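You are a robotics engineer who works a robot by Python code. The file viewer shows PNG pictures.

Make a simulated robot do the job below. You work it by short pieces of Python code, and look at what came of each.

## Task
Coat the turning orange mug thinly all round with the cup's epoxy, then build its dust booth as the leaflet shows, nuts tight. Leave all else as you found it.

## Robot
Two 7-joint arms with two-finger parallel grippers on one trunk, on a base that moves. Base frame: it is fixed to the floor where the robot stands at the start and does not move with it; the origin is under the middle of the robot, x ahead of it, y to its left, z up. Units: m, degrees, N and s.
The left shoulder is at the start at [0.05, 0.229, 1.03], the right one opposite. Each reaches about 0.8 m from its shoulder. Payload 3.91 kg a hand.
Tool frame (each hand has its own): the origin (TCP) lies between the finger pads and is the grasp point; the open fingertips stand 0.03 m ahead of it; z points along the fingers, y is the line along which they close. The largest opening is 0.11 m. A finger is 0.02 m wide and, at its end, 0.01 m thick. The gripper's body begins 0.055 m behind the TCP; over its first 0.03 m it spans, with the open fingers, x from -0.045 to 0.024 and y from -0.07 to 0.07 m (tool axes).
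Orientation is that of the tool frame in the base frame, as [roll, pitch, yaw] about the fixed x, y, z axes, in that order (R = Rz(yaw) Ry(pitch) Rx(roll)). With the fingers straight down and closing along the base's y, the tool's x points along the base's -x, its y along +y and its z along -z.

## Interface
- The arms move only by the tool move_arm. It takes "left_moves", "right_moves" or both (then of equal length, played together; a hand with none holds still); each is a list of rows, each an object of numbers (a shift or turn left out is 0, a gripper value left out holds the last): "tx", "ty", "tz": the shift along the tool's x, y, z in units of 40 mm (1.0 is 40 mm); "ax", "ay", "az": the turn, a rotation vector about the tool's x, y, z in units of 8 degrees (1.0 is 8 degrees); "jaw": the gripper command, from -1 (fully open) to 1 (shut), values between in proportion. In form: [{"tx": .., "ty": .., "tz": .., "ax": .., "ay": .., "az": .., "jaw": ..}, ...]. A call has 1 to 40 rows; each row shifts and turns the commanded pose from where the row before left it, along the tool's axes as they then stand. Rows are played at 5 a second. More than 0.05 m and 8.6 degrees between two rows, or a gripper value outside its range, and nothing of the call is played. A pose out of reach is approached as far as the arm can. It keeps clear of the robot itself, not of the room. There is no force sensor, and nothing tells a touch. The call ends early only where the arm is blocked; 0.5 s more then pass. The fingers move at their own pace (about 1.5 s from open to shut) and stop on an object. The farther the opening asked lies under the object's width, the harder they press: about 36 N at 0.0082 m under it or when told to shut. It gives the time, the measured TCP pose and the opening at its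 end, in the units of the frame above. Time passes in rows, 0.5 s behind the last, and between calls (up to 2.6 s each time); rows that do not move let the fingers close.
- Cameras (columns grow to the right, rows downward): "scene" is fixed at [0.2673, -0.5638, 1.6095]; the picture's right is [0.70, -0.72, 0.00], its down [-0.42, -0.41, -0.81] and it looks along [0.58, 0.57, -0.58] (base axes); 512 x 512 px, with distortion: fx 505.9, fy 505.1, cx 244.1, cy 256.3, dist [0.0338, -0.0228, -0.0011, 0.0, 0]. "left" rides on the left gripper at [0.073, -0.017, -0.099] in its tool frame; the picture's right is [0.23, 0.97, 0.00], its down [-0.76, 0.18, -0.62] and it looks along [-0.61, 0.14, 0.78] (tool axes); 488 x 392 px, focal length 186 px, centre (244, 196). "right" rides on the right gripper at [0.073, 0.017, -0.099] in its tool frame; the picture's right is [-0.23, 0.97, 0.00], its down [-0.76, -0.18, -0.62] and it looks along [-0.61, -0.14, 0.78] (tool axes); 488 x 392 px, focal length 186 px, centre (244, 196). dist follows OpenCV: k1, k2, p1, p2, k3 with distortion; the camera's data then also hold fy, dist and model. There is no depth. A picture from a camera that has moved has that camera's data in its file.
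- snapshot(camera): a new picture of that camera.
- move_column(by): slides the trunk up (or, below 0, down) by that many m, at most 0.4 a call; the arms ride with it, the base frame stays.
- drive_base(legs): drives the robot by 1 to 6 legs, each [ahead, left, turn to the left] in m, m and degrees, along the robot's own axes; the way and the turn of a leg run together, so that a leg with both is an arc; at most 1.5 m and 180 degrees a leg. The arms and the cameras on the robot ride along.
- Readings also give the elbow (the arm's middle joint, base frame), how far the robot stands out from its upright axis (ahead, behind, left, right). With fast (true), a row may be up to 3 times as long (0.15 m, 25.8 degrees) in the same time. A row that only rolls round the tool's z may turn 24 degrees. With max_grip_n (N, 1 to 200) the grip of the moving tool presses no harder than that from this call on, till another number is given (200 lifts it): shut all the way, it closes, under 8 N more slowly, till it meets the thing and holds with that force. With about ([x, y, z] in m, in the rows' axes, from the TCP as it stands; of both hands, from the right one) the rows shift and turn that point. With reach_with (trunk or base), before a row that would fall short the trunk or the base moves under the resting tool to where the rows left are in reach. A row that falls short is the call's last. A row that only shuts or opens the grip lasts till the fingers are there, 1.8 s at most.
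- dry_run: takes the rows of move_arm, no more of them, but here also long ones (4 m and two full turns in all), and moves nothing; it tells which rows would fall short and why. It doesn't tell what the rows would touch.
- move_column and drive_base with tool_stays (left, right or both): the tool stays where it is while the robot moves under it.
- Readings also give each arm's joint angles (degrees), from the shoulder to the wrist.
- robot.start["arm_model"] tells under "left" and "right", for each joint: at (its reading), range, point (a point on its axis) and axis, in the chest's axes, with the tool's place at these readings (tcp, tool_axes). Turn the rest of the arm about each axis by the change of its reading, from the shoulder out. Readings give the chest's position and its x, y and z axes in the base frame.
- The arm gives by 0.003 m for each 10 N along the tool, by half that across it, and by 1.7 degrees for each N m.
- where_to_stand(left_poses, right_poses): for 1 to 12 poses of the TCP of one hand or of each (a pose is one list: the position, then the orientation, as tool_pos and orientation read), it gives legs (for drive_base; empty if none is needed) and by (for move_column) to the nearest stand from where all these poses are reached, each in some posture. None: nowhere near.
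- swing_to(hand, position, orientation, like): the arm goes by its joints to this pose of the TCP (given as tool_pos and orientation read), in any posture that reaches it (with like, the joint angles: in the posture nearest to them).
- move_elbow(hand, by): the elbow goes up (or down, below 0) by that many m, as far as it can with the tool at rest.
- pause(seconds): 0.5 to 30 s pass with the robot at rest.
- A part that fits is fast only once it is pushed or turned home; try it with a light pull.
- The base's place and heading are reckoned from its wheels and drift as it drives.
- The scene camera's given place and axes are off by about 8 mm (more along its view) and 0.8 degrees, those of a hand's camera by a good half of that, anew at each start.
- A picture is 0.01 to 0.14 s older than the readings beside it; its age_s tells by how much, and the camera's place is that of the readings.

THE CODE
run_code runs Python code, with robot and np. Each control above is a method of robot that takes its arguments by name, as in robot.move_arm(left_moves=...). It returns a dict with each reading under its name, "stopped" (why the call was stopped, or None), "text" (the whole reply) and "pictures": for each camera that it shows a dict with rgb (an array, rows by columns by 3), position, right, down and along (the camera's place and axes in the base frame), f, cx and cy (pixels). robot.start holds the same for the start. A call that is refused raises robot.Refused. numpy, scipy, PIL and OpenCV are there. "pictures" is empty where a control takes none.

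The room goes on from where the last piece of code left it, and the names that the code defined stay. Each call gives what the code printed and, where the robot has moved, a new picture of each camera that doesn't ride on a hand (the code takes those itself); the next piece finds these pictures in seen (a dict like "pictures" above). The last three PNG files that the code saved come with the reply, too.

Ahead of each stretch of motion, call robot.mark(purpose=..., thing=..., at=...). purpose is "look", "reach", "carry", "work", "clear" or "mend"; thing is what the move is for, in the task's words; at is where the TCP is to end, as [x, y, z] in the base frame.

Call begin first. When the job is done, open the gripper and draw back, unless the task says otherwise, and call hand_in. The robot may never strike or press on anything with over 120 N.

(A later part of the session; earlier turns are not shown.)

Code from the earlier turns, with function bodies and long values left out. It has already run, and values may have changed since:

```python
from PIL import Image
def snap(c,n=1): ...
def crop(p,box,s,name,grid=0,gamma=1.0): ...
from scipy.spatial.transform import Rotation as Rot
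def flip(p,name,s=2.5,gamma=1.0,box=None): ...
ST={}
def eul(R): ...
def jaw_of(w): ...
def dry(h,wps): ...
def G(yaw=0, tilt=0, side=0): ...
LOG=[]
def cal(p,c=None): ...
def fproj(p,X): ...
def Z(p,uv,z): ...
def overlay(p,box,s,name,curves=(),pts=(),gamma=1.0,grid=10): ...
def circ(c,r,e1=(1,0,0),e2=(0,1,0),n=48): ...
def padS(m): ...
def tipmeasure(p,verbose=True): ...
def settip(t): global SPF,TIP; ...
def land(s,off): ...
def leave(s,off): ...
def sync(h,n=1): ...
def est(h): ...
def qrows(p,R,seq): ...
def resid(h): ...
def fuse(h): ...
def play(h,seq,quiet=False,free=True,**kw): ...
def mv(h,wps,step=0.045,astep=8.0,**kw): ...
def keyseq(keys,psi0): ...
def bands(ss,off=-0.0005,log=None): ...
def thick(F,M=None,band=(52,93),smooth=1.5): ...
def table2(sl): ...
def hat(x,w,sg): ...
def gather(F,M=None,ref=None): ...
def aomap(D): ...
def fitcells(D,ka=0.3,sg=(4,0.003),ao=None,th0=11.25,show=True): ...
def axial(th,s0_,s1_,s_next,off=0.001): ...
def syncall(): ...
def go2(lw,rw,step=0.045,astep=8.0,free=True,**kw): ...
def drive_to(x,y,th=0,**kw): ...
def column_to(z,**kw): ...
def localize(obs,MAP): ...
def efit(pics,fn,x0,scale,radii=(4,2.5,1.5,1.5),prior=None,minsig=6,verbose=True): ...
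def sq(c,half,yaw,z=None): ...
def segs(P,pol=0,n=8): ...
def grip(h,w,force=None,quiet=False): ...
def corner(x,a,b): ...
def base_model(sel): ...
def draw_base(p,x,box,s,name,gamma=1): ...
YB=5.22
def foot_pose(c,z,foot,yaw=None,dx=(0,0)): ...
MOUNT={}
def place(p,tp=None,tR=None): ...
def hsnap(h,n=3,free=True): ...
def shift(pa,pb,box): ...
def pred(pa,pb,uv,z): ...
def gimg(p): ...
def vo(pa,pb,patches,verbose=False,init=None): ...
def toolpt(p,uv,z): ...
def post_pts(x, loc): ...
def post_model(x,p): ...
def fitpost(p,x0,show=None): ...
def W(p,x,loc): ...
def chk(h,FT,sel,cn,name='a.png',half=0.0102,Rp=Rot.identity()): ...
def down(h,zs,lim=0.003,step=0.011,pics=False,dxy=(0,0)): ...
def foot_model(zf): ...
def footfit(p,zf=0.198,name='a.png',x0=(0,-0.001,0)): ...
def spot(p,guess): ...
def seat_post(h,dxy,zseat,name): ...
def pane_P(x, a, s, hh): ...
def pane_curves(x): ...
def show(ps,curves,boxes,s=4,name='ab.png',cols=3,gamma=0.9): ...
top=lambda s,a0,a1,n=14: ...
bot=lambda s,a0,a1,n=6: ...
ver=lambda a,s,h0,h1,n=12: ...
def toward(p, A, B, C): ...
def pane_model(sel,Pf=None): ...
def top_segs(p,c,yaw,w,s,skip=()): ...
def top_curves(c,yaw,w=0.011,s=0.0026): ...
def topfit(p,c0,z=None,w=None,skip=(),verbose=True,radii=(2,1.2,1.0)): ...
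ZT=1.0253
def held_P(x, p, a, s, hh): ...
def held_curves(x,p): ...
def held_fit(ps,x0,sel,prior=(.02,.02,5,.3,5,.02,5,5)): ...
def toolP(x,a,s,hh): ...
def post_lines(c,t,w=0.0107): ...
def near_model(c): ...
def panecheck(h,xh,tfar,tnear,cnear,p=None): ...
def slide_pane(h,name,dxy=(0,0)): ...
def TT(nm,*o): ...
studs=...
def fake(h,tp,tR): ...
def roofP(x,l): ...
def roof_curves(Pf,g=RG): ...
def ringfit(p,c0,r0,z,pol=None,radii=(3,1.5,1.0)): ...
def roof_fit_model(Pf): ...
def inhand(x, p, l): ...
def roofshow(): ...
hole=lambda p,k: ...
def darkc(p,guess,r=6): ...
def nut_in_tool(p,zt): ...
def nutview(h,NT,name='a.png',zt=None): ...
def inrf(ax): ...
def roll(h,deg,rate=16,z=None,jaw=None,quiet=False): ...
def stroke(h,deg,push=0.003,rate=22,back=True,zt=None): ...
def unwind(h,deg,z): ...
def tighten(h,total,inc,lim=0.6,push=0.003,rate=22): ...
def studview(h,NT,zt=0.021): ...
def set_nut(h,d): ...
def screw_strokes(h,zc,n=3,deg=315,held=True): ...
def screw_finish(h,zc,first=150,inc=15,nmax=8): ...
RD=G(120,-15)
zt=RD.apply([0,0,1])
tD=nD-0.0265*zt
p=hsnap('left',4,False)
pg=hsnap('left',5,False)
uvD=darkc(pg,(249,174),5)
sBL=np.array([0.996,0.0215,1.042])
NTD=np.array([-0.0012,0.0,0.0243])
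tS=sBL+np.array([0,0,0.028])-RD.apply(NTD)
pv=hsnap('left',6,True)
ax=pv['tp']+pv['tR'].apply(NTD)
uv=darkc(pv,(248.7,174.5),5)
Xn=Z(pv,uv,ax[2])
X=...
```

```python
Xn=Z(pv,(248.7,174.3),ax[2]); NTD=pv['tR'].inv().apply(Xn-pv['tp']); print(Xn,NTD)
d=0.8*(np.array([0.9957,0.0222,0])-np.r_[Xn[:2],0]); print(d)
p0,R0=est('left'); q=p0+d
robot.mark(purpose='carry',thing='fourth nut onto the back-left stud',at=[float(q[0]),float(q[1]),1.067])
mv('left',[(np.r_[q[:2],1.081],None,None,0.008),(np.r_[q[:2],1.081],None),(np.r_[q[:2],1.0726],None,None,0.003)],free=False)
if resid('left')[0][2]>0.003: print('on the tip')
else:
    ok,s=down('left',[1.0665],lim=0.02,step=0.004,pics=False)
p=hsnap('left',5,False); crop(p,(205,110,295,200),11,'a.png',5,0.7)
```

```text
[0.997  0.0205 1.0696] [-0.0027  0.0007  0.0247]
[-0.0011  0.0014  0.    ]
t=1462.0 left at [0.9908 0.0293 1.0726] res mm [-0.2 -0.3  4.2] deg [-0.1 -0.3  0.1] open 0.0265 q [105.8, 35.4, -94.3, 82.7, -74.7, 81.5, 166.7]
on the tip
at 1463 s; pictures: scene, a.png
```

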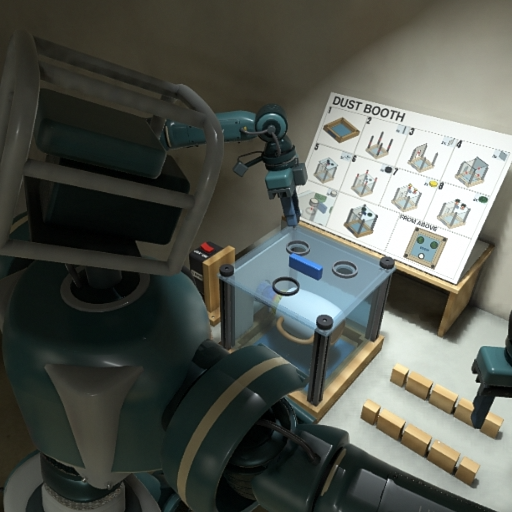

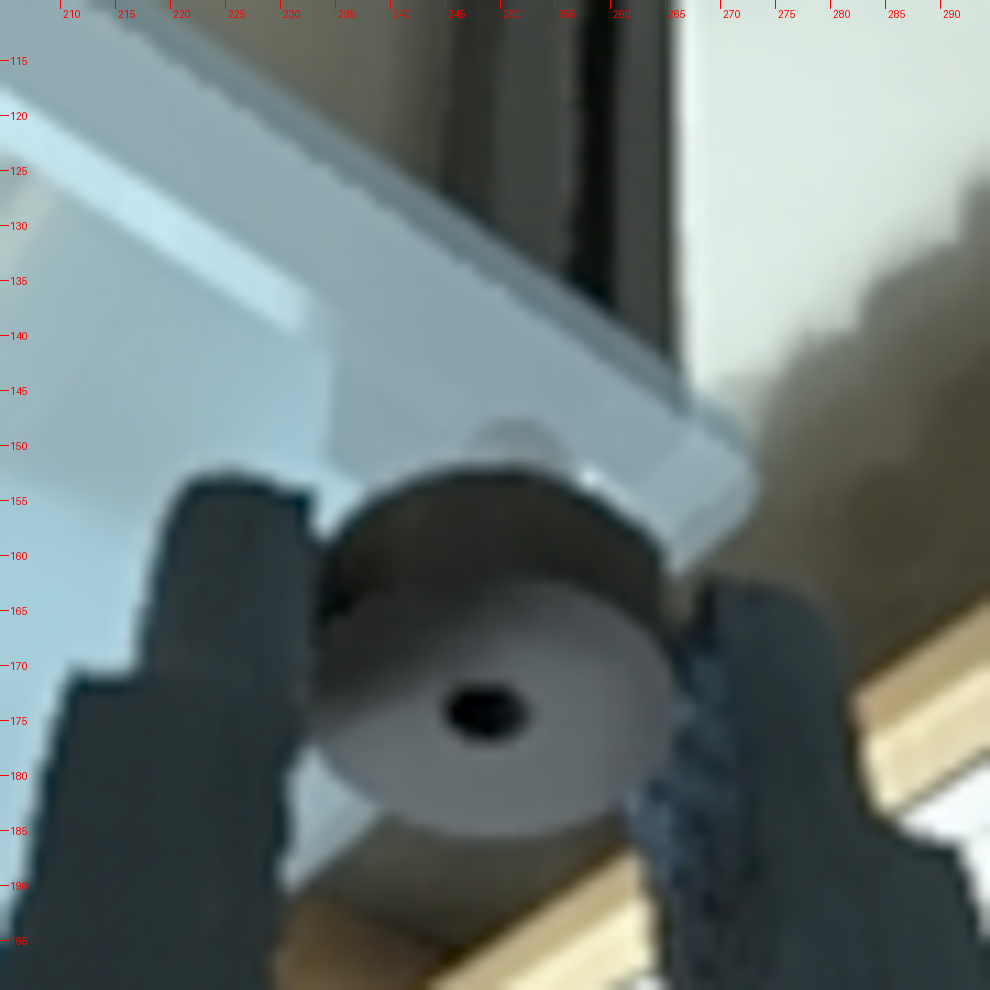

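```python
p2=hsnap('left',8,False)
print(p2['tp'],p2['tp']+p2['tR'].apply(NTD))
axn=p2['tp']+p2['tR'].apply(NTD)
S=np.array([0.9957,0.0222])
def cv(S): return [circ([S[0],S[1],1.0303],0.0045),circ([S[0],S[1],1.0253],0.0045),np.array([[S[0],S[1],1.0253],[S[0],S[1],1.042]])]+top_curves([S[0],S[1],ZT],YB,0.0104,0.003)
overlay(pv,(228,118,280,170),17,'a.png',cv(S),grid=5,gamma=1.3)
overlay(p2,(228,128,280,180),17,'b.png',cv(S),grid=5,gamma=1.3)
print(Z(pv,(251.3,135.6),1.0253),Z(p2,(251.5,147.7),1.0253))
print(Z(pv,(261.3,141.8),1.0253),Z(pv,(241.5,143.5),1.0253),Z(pv,(266.2,137),1.0253),Z(pv,(235.8,139.7),1.0253))
```

```text
[0.9906 0.029  1.0768] [0.9959 0.0215 1.0537]
[0.994  0.0242 1.0253] [0.9943 0.025  1.0253]
[1.0055 0.026  1.0253] [0.9935 0.0111 1.0253] [1.0048 0.0329 1.0253] [0.9867 0.0105 1.0253]
at 1467 s; pictures: a.png, b.png
```

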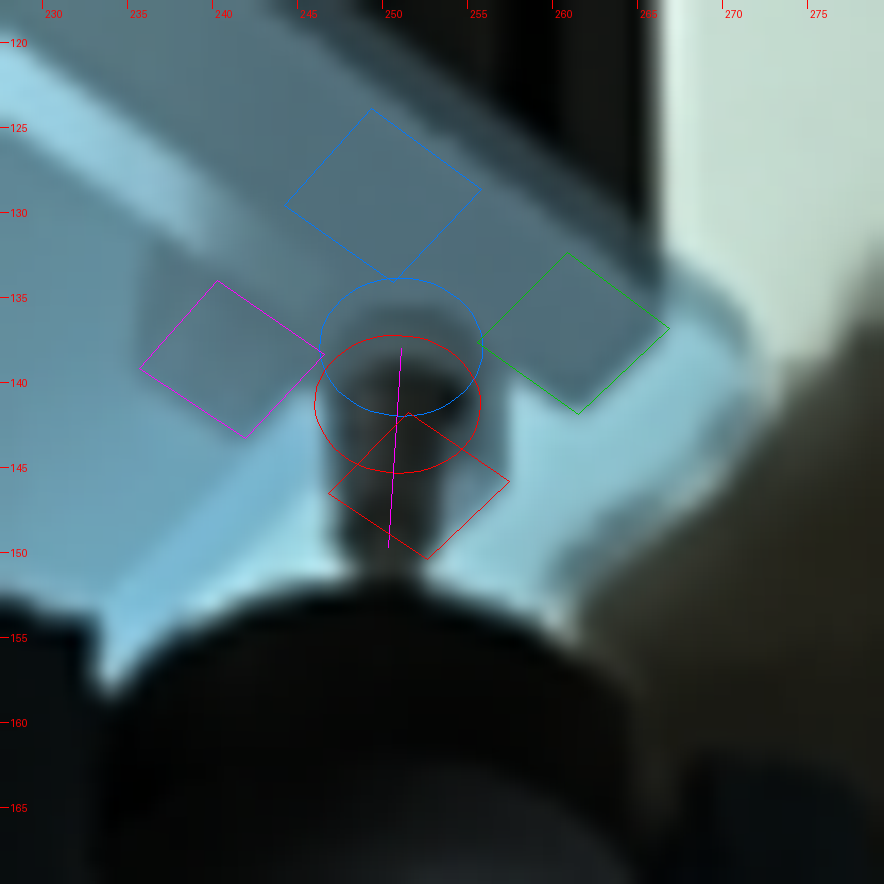

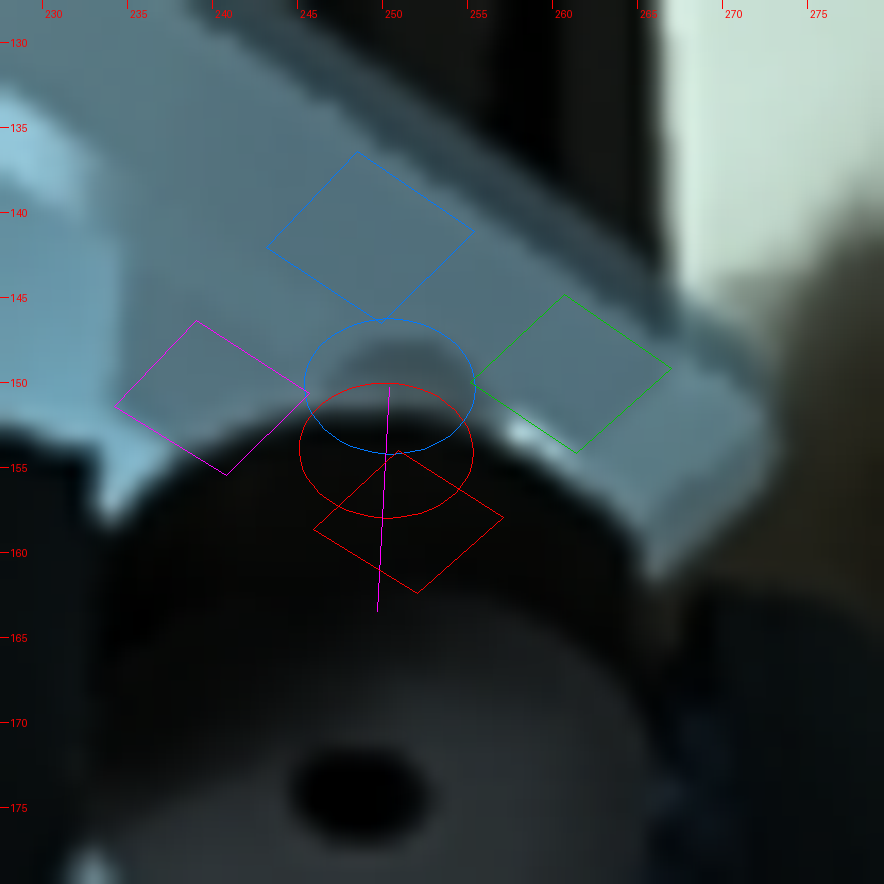

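```python
p0,R0=est('left'); q=p0+np.array([0.0003,0.0015,0])
robot.mark(purpose='carry',thing='fourth nut onto the back-left stud',at=[float(q[0]),float(q[1]),1.067])
mv('left',[(np.r_[p0[:2],1.0772],None),(np.r_[q[:2],1.0772],None),(np.r_[q[:2],1.0772],None),(np.r_[q[:2],1.0726],None,None,0.002)],free=False)
if resid('left')[0][2]>0.003: print('on the tip')
else:
    ok,s=down('left',[1.0665],lim=0.02,step=0.004,pics=False)
p3=hsnap('left',6,False); overlay(p3,(228,128,280,180),17,'b.png',cv(S),grid=5,gamma=1.0); print(p3['tp'])
```

```text
t=1468.6 left at [0.9911 0.0308 1.0726] res mm [-0.1  0.2  3.7] deg [-0.1 -0.3 -0. ] open 0.0265 q [105.7, 35.6, -94.2, 82.6, -74.7, 81.6, 166.5]
on the tip
[0.991  0.031  1.0763]
at 1470 s; pictures: scene, b.png
```

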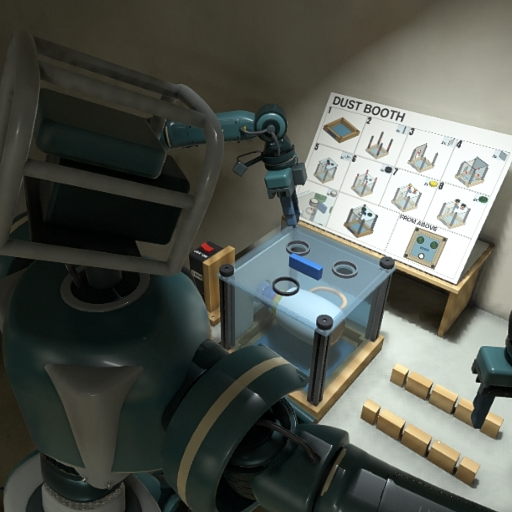

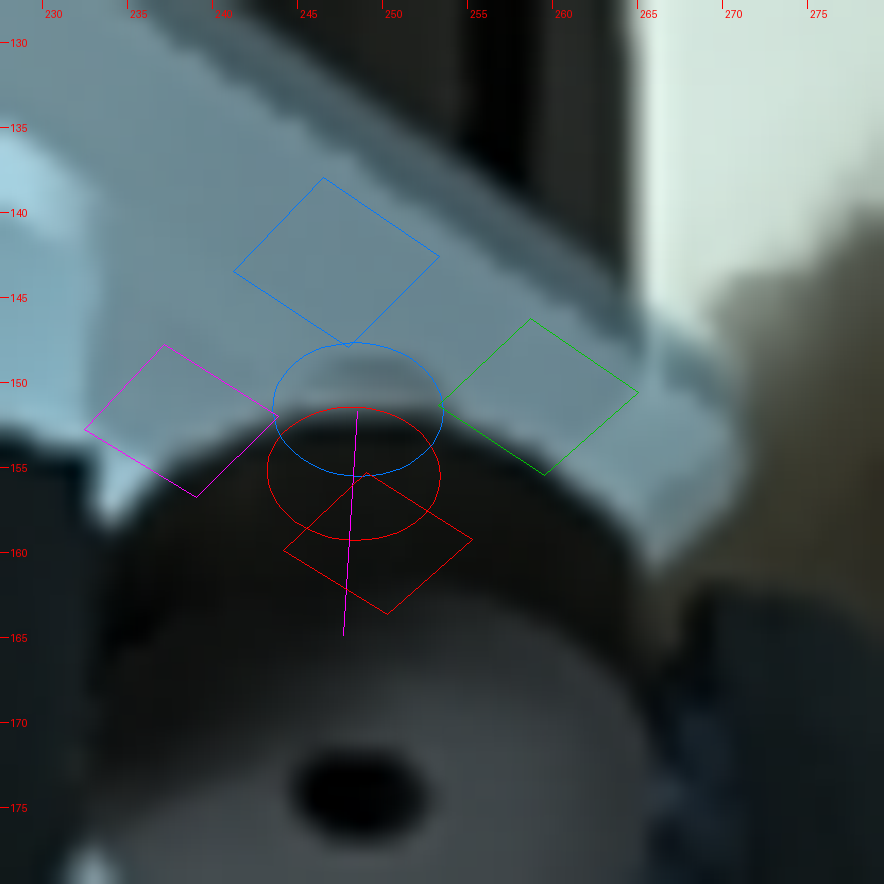

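```python
ps=snap('scene',16)
axn=p3['tp']+p3['tR'].apply(NTD)
overlay(ps,(276,205,312,245),24,'a.png',[circ(axn,0.014),circ(axn-np.array([0,0,0.012]),0.014)]+top_curves([0.996,0.023,ZT],YB,0.0104,0.003),grid=5,gamma=0.7)
crop(ps,(276,205,312,245),24,'b.png',5,0.7)
p3b=hsnap('left',10,False); crop(p3b,(225,140,275,192),18,'c.png',5,0.5)
print([ (i,q['hand'],np.round(q['tp'],4)) for i,q in enumerate(LOG) if i>len(LOG)-22])
```

```text
[(143, 'right', array([ 0.7136, -0.6353,  0.8338])), (144, 'right', array([ 1.0165, -0.1952,  1.0998])), (145, 'right', array([ 1.0155, -0.1946,  1.0689])), (146, 'right', array([ 1.0159, -0.1953,  1.0651])), (147, 'right', array([ 1.0161, -0.195 ,  1.065 ])), (148, 'right', array([ 0.8373, -0.8716,  0.8751])), (149, 'right', array([ 0.8351, -0.8735,  0.8336])), (150, 'right', array([ 0.763 , -0.162 ,  1.1277])), (151, 'left', array([0.9379, 0.2981, 1.1346])), (152, 'right', array([ 0.7744, -0.0013,  1.1   ])), (153, 'right', array([0.7782, 0.0004, 1.0677])), (154, 'right', array([0.7765, 0.0013, 1.0661])), (155, 'left', array([1.0408, 0.1689, 0.8912])), (156, 'left', array([1.0408, 0.1689, 0.8912])), (157, 'left', array([1.0505, 0.1519, 0.8351])), (158, 'left', array([1.0504, 0.152 , 0.8351])), (159, 'left', array([0.9918, 0.028 , 1.0928])), (160, 'left', array([0.9906, 0.029 , 1.0768])), (161, 'left', array([0.9906, 0.029 , 1.0768])), (162, 'left', array([0.991 , 0.031 , 1.0763])), (163, 'left', array([0.991 , 0.031 , 1.0763]))]
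at 1478 s; pictures: a.png, b.png, c.png
```

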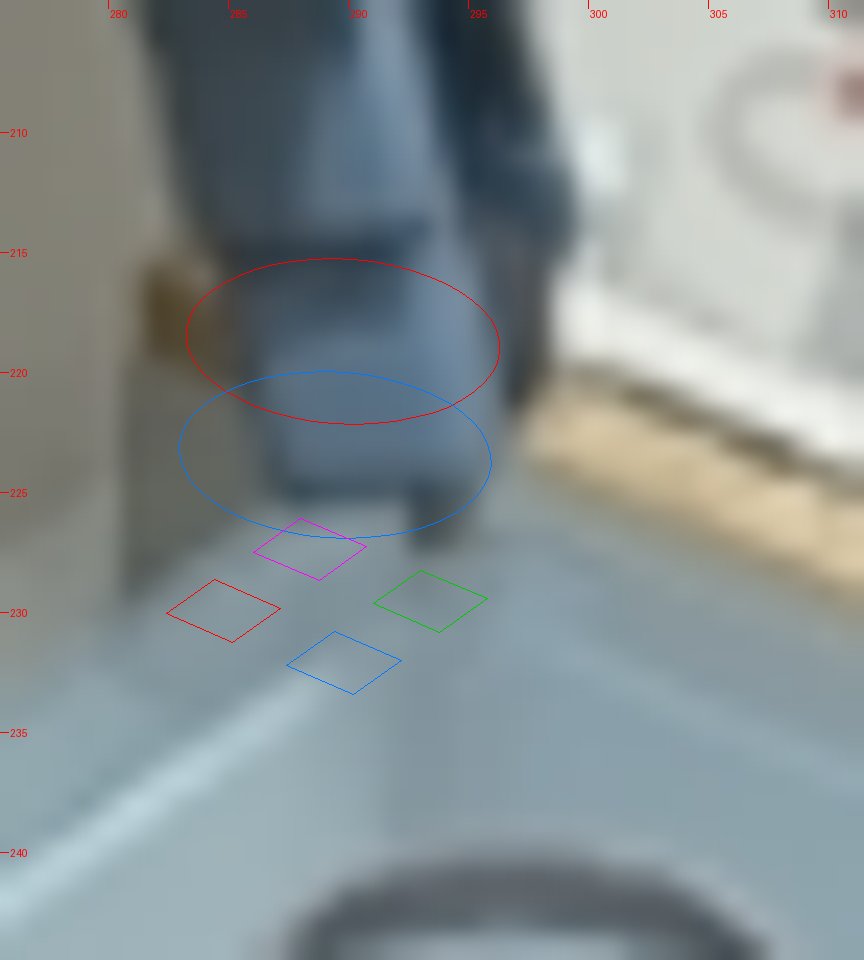

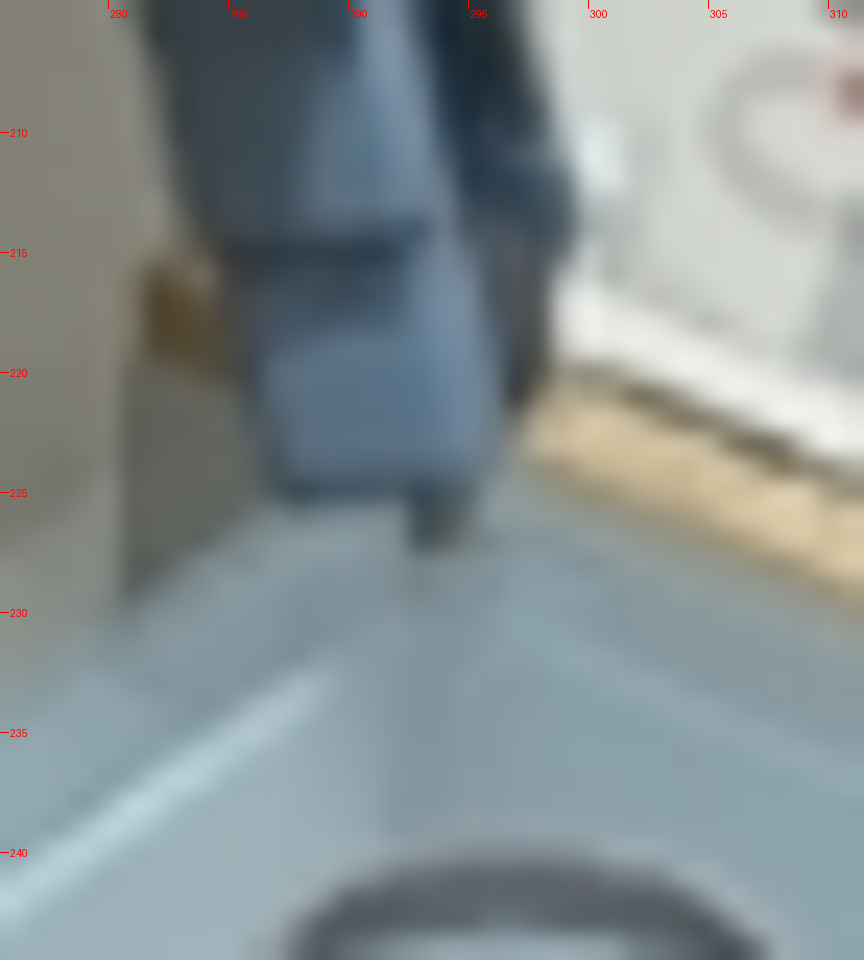

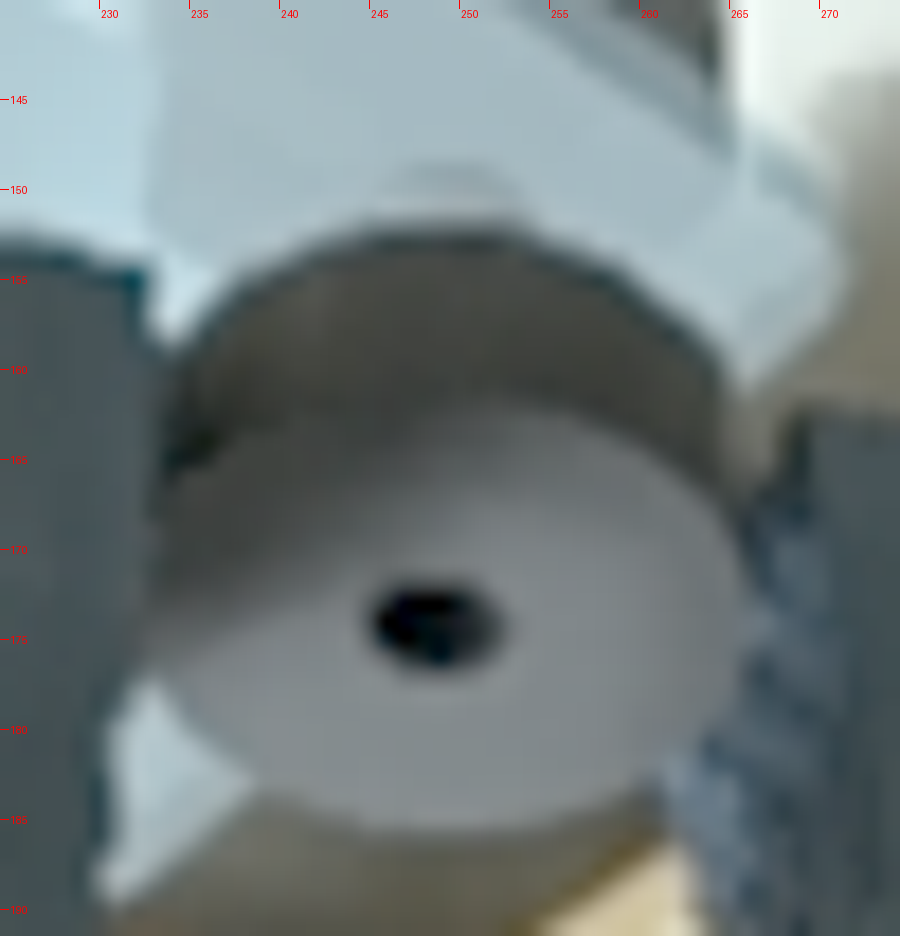

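```python
g=ps['rgb'].astype(float).mean(2)
np.set_printoptions(linewidth=200)
print(np.arange(280,303)); 
for v in (216,217,218,219,220,221,225,226,227,228): print(v,g[v,280:303].round().astype(int))
p0,R0=est('left'); q=p0+np.array([0.0014,-0.0035,0])
robot.mark(purpose='carry',thing='fourth nut onto the back-left stud',at=[float(q[0]),float(q[1]),1.067])
mv('left',[(np.r_[p0[:2],1.0775],None),(np.r_[q[:2],1.0775],None),(np.r_[q[:2],1.0775],None),(np.r_[q[:2],1.0726],None,None,0.002)],free=False)
if resid('left')[0][2]>0.0028: print('on the tip')
else:
    ok,s=down('left',[1.0665],lim=0.02,step=0.004,pics=False)
p4=hsnap('left',6,False); overlay(p4,(228,128,280,190),15,'b.png',cv(S),grid=5,gamma=1.0); print(p4['tp'])
ps2=snap('scene',12); crop(ps2,(276,205,312,245),24,'a.png',5,0.7)
```

```text
[280 281 282 283 284 285 286 287 288 289 290 291 292 293 294 295 296 297 298 299 300 301 302]
216 [ 94  81  52  58  67  38  34  38  42  42  39  45  55  85 102  93  55  53  57 137 183 155 170]
217 [ 95  76  38  42  52  41  43  47  48  45  45  51  61  89 105 103  57  51  62 178 221 198 183]
218 [ 94  78  38  38  42  40  45  51  54  56  61  63  71  92 106 102  66  50  60 179 228 220 219]
219 [ 94  72  42  40  41  43  43  57  67  74  80  81  83  91 102 101  74  44  55 154 204 208 222]
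220 [ 91  64  58  53  47  42  42  68  77  78  79  80  81  86  97 101  80  38  53 110 111 126 163]
221 [ 90  63  61  64  62  58  47  67  76  77  77  78  79  83  93 101  86  40  82 128 125 116  81]
225 [ 97  64  65  65  65  65  64  54  45  52  56  57  59  44  53  70 109 118 113 110 107 114 132]
226 [ 98  64  64  65  65  66  81  90  83  93  98 100  93  47  51  77 115 119 119 117 114 112 111]
227 [ 96  64  63  64  67  86 101 111 117 120 120 114 103  55  61  86 101 112 114 115 122 121 116]
228 [ 96  61  60  77  98 105 108 118 119 116 116 111 107  93  99 106 112 118 121 116 113 117 122]
t=1480.1 left at [0.9925 0.0273 1.0726] res mm [ 0.9  0.7 -1. ] deg [ 0.1 -0.1  0.1] open 0.0265 q [105.4, 34.8, -94.4, 82.1, -74.8, 81.5, 166.7]
t=1480.7 left at [0.9925 0.0274 1.0665] res mm [ 0.9 -0.2  1.8] deg [ 0.  -0.1  0.1] open 0.0265 q [104.9, 34.9, -94.5, 82.4, -75.2, 80.9, 166.8]
[0.9934 0.0272 1.0683]
at 1485 s; pictures: scene, b.png, a.png
```

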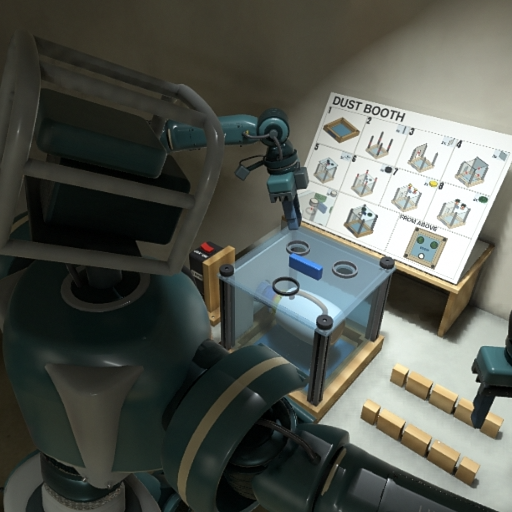

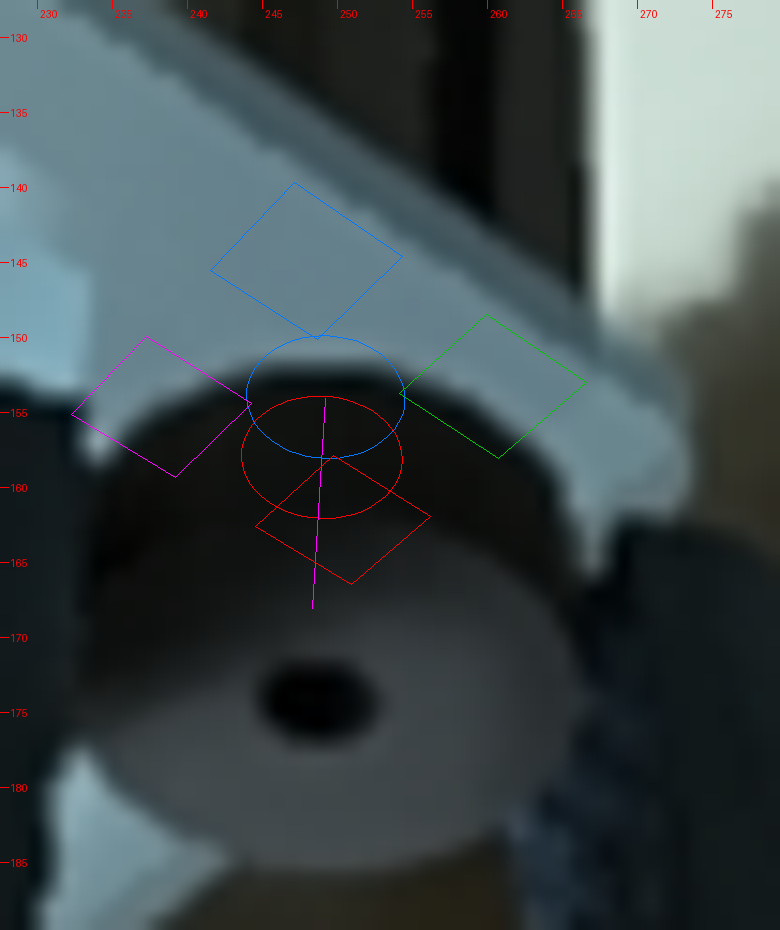

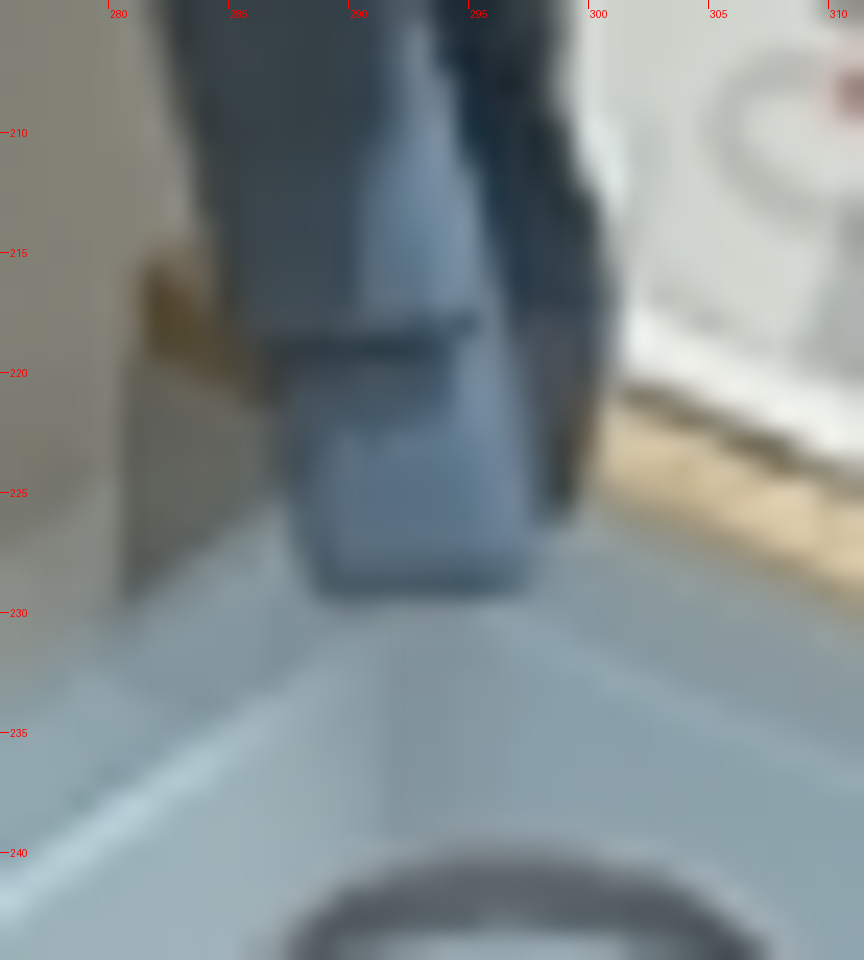

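```python
axn=p4['tp']+p4['tR'].apply(NTD); print(axn)
robot.mark(purpose='work',thing='screw the back-left nut tight',at=[0.9980,0.0200,1.0675])
p0,R0=est('left')
mv('left',[(np.r_[p0[:2],1.0683],None,jaw_of(0.037)),(np.r_[p0[:2],1.069],None),((0.9980,0.0200,1.0675),G(116,0),None,0.004),((0.9980,0.0200,1.0675),G(116,0))])
p5=hsnap('left',6,True); crop(p5,(215,135,290,200),13,'a.png',5,0.6)
uv=darkc(p5,(248,170),5); print(uv,toolpt(p5,uv,0.022),Z(p5,uv,1.0455)); print(ST["left joints allow a turn about the tool's z of"])
```

```text
[0.9987 0.0197 1.0452]
t=1486.7 left at [0.998  0.02   1.0675] res mm [ 0.8  0.7 -0.5] deg [-0.   0.1 -0.1] open 0.0365 q [106.8, 23.6, -98.3, 70.0, -75.0, 93.9, 161.0]
[247.9049 171.0193] [ 0.0017 -0.001   0.022 ] [0.9965 0.0213 1.0455]
[330.0, -10.0]
at 1488 s; pictures: scene, a.png
```

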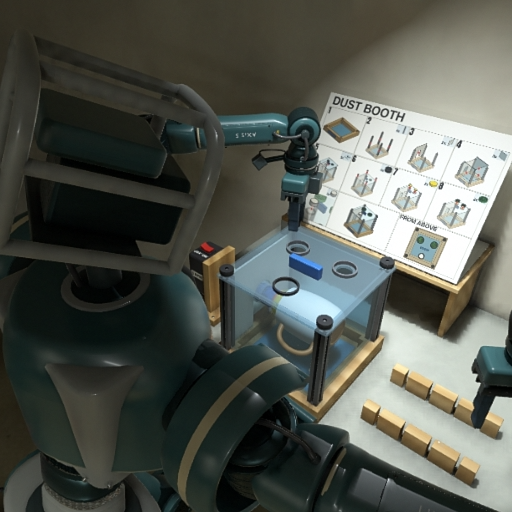

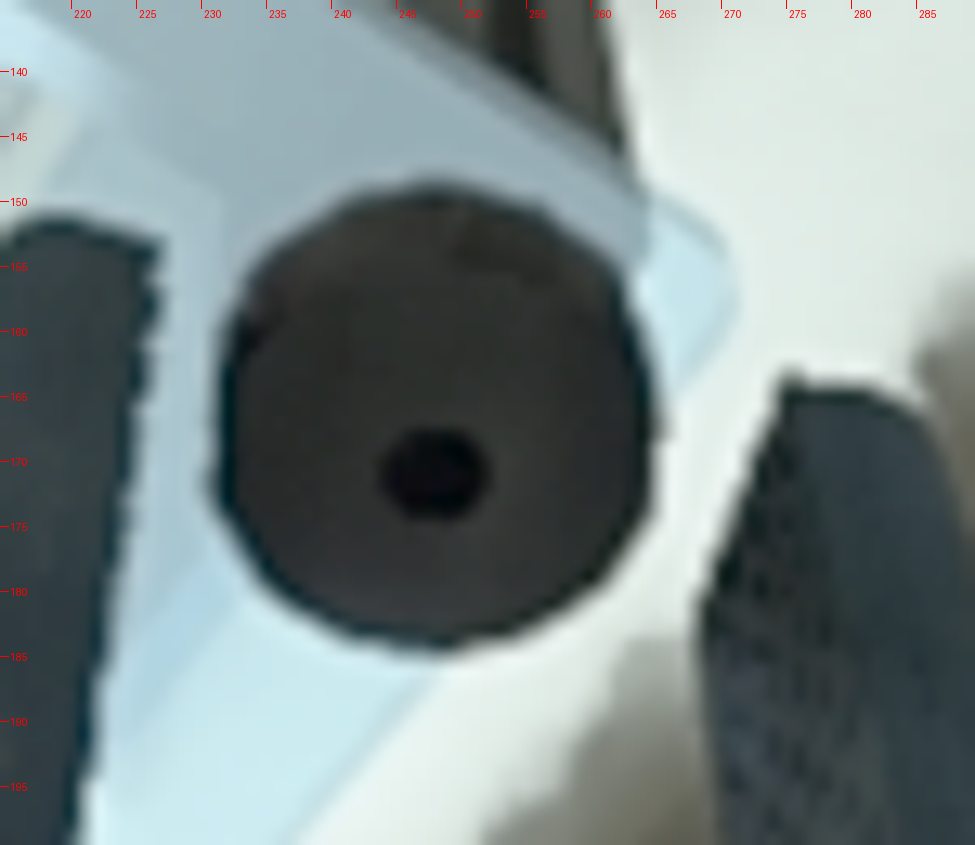

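```python
def nutov(p,X,name,box=(222,140,277,195),r=0.0138,h=0.012,s=11,gamma=0.8):
    X=np.array(X); overlay(p,box,s,name,[circ(X,r),circ(X-np.array([0,0,h]),r),circ(X,0.003)],grid=5,gamma=gamma)
ims=[]
for i,(pp,uv_,z) in enumerate([(p5,(247.9,171.0),1.0455),(p5,(247.9,171.0),1.042),(LOG[157],(249,174.2),0.812)]):
    X=Z(pp,uv_,z); print(X,pp['tR'].inv().apply(X-pp['tp'])); nutov(pp,X,'t%d.png'%i); ims.append(Image.open('t%d.png'%i))
pp=LOG[149]; NT_,uv_=nut_in_tool(pp,0.021); print(NT_,uv_); nutov(pp,Z(pp,uv_,0.812),'t3.png',box=(212,140,267,195)); ims.append(Image.open('t3.png'))
W=Image.new('RGB',(1210,1210))
for i,im in enumerate(ims): W.paste(im,((i%2)*605,(i//2)*605))
W.save('a.png'); print(MOUNT['left'][0],MOUNT['right'][0])
```

```text
[0.9965 0.0213 1.0455] [ 0.0018 -0.0011  0.0219]
[0.9978 0.0197 1.042 ] [-0.0003 -0.0005  0.0254]
[1.0558 0.1447 0.812 ] [-0.0026  0.0009  0.0246]
[-0.0009 -0.001   0.021 ] [238.7391 178.6612]
[ 0.0741 -0.0184 -0.0992] [ 0.0733  0.0171 -0.0985]
at 1488 s; pictures: t2.png, t3.png, a.png
```

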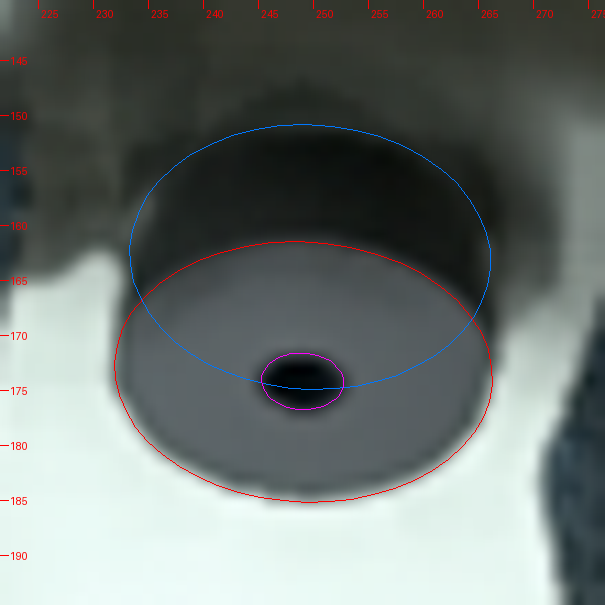

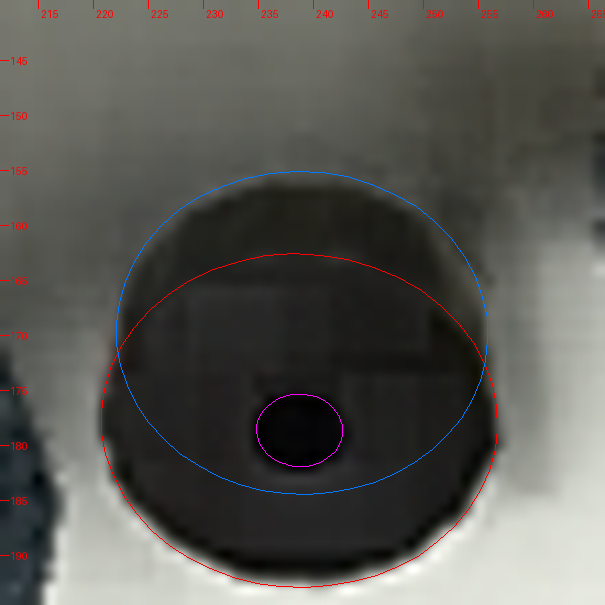

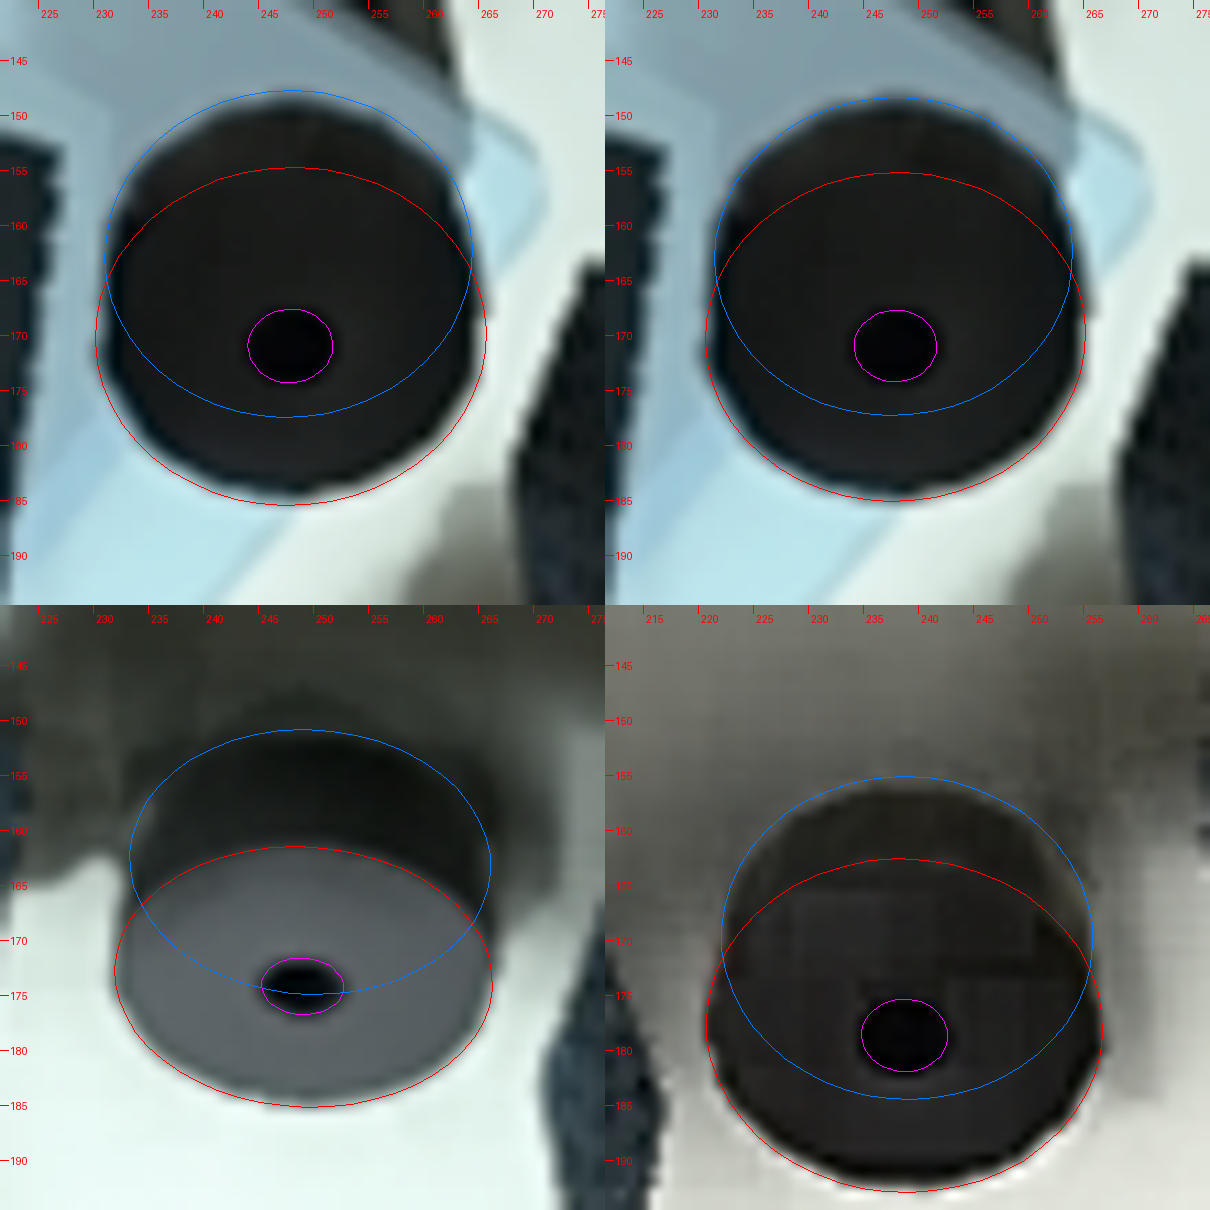

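```python
robot.mark(purpose='work',thing='screw the back-left nut tight',at=[0.9978,0.0198,1.063])
mv('left',[((0.9978,0.0198,1.0655),None)],free=False)
zc,ok=screw_strokes('left',1.0655,held=False); print(zc,ok)
p6=hsnap('left',5,True); nutov(p6,Z(p6,darkc(p6,(248,171),5),1.040),'a.png')
```

```text
t=1488.5 left at [0.9978 0.0198 1.0655] res mm [ 1.1 -0.8 -0.4] deg [-0.   0.1 -0.1] open 0.0365 q [106.6, 23.4, -98.4, 69.8, -75.1, 93.7, 160.9]
t=1492.8 z=1.0641 res mm [1.9 0.5 1.6] deg [0.46 0.04 0.07] open 0.025 J7 -152.5
t=1497.1 z=1.0660 res mm [-0.2 -1.3  1.4] deg [-0.03  0.07 -0.18] open 0.0362 J7 161.4
t=1501.2 z=1.0647 res mm [2.  1.  3.1] deg [ 0.26 -0.21  0.27] open 0.0248 J7 -152.2
t=1505.5 z=1.0636 res mm [ 1.6 -0.9 -0.2] deg [ 0.06 -0.11  0.32] open 0.036 J7 161.6
t=1509.7 z=1.0626 res mm [-0.5  1.   1.8] deg [0.36 0.07 0.27] open 0.0249 J7 -152.2
t=1513.8 z=1.0615 res mm [ 0.1 -0.1 -1.4] deg [ 0.15 -0.07  0.22] open 0.0362 J7 161.5
1.0628900000000001 True
at 1515 s; pictures: scene, a.png
```

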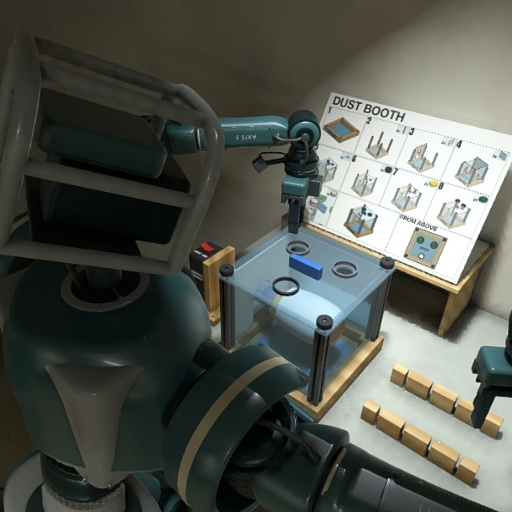

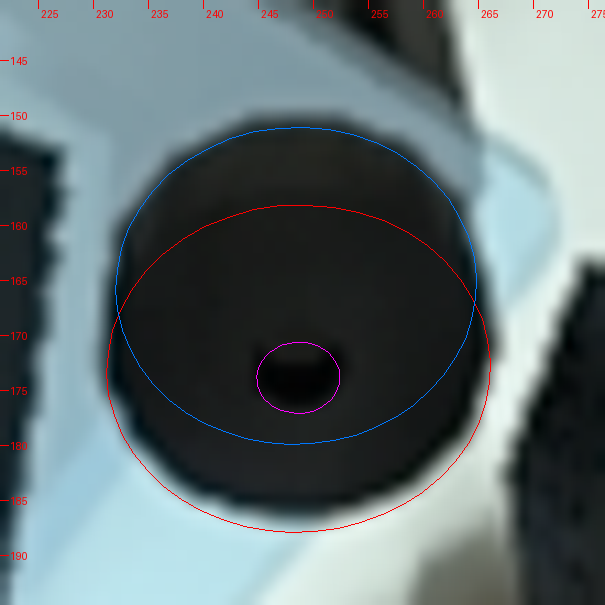

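```python
robot.mark(purpose='work',thing='tighten the back-left nut',at=[0.9978,0.0198,1.062])
done,peak=screw_finish('left',zc)
```

```text
t=1517.6 z=1.0618 res mm [-2.2  4.2  0.9] deg [0.37 0.7  0.95] open 0.0249 J7 13.1
t=1518.4 z=1.0624 res mm [-2.2  5.7  1.5] deg [0.62 0.65 1.15] open 0.0252 J7 -1.8
t=1519.1 z=1.0622 res mm [-1.   4.2  1.3] deg [0.59 0.6  1.35] open 0.0258 J7 -16.7
turned 180 peak deg 1.3500731704048694
at 1519 s; pictures: scene
```

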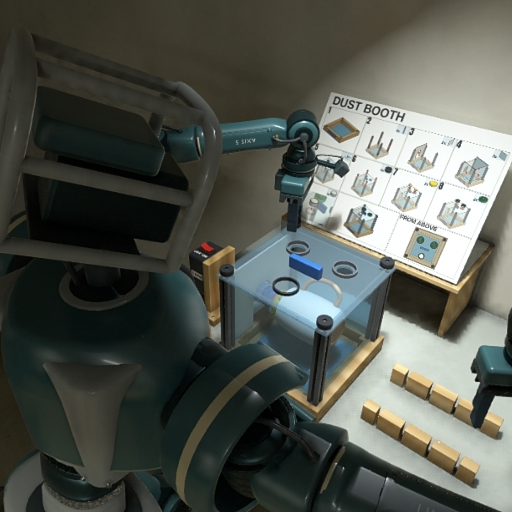

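```python
p0,R0=est('left')
mv('left',[(p0+np.array([-0.0015,0.004,0]),R0*Rot.from_euler('z',7.5,degrees=True))],free=False)
print(resid('left'))
r=roll('left',10,rate=10)
```

```text
t=1522.5 left at [0.9963 0.0238 1.0609] res mm [ 1.5 -0.3  1.3] deg [0.2 0.  0.9] open 0.0266 q [100.5, 24.8, -88.8, 71.3, -82.8, 98.4, -24.3]
(array([ 0.0015, -0.0003,  0.0013]), array([0.2021, 0.0426, 0.8521]))
t=1523.1 z=1.0622 res mm [0.2 0.6 1.3] deg [ 0.13 -0.11  0.45] open 0.0265 J7 -34.8
at 1523 s; pictures: scene
```

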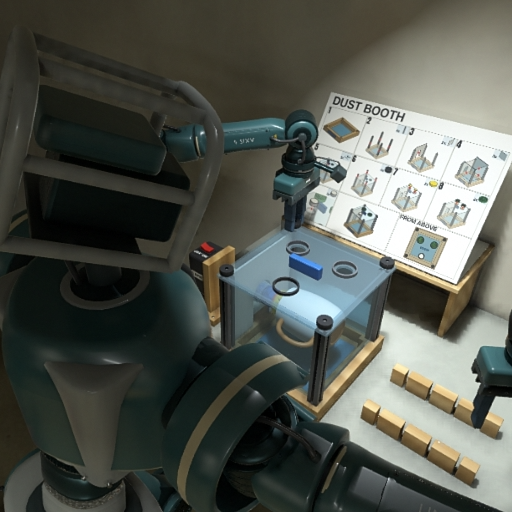

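```python
robot.mark(purpose='work',thing='tighten the back-left nut',at=[0.9963,0.0238,1.062])
omin=1;peak=0
for i in range(7):
    r=roll('left',12,rate=12); tq=resid('left')[1][2]; peak=max(peak,tq); omin=min(omin,r['left_opening'])
    if r['stopped'] or tq>2.4 or (peak>1.1 and r['left_opening']>omin+0.0004): break
print(peak)
```

```text
t=1523.9 z=1.0619 res mm [0.4 0.7 1. ] deg [ 0.11 -0.03  0.45] open 0.0259 J7 -46.7
t=1524.5 z=1.0618 res mm [0.7 0.7 0.9] deg [-0.21 -0.07  1.15] open 0.0252 J7 -58.2
t=1525.2 z=1.0608 res mm [ 1.4  1.  -0.1] deg [-0.17 -0.16  1.45] open 0.0253 J7 -69.8
t=1526.0 z=1.0608 res mm [ 1.5  0.5 -0.1] deg [ 0.17 -0.15  1.05] open 0.0261 J7 -82.3
1.4524078751728138
at 1526 s; pictures: scene
```

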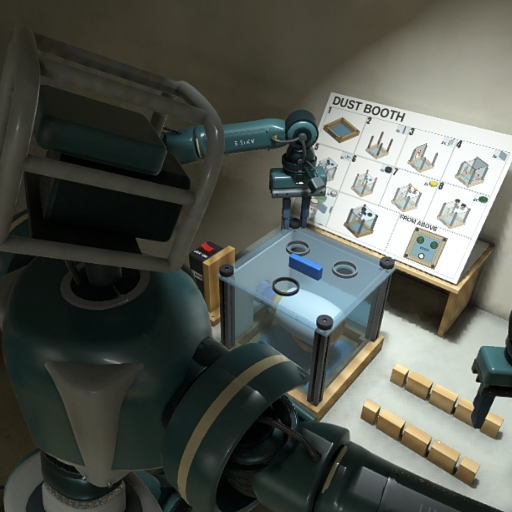

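```python
robot.mark(purpose='clear',thing='back-left nut',at=[0.96,0.03,1.15])
p0,R0=est('left'); print(eul(R0))
mv('left',[(p0+np.array([0,0,0.001]),None,jaw_of(0.04)),(p0+np.array([0,0,0.002]),None),(p0+np.array([0,0,0.035]),None,None,0.02),((0.96,0.02,1.15),G(-150,0))],free=False); sync('left')
pl=hsnap('left',6,True); flip(pl,'a.png')
print(ST['text'] if 'text' in ST else ST)
```

```text
[np.float64(179.99), np.float64(-0.02), np.float64(-129.55)]
t=1528.4 left at [0.96 0.02 1.15] res mm [ 0.9 -1.7 -0.4] deg [0.4 0.1 0. ] open 0.04 q [111.4, 25.4, -89.0, 74.2, -74.0, 105.1, -99.5]
t: 1528.4
left_tool_pos: [0.9609, 0.0183, 1.1496]
left_orientation: [179.6, 0.1, -150.0]
left_opening: 0.04
left_joint angles: [111.4, 25.4, -89.0, 74.2, -74.0, 105.1, -99.5]
left_elbow: [0.7597, 0.23, 1.258]
right_tool_pos: [0.8397, -0.5008, 1.0353]
right_orientation: [-179.8, -0.1, 39.9]
right_opening: 0.055
right_joint angles: [105.1, 78.6, -93.0, 110.9, -82.8, 99.8, -6.3]
right_elbow: [0.5854, -0.6481, 1.1726]
left joints allow a turn about the tool's z of: [70.0, -290.0]
trunk travel left (down, up): [-0.373, 0.13]
robot x, y, heading: [0.4468, -0.1238, 0.5]
stands out: [0.563, 0.295, 0.407, 0.59]
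chest position: [0.4478, -0.1204, 1.1515]
chest axes: [[0.9999, 0.0128, -0.0001], [-0.0128, 0.9999, 0.0002], [0.0001, -0.0002, 1.0]]
at 1530 s; pictures: scene, a.png
```

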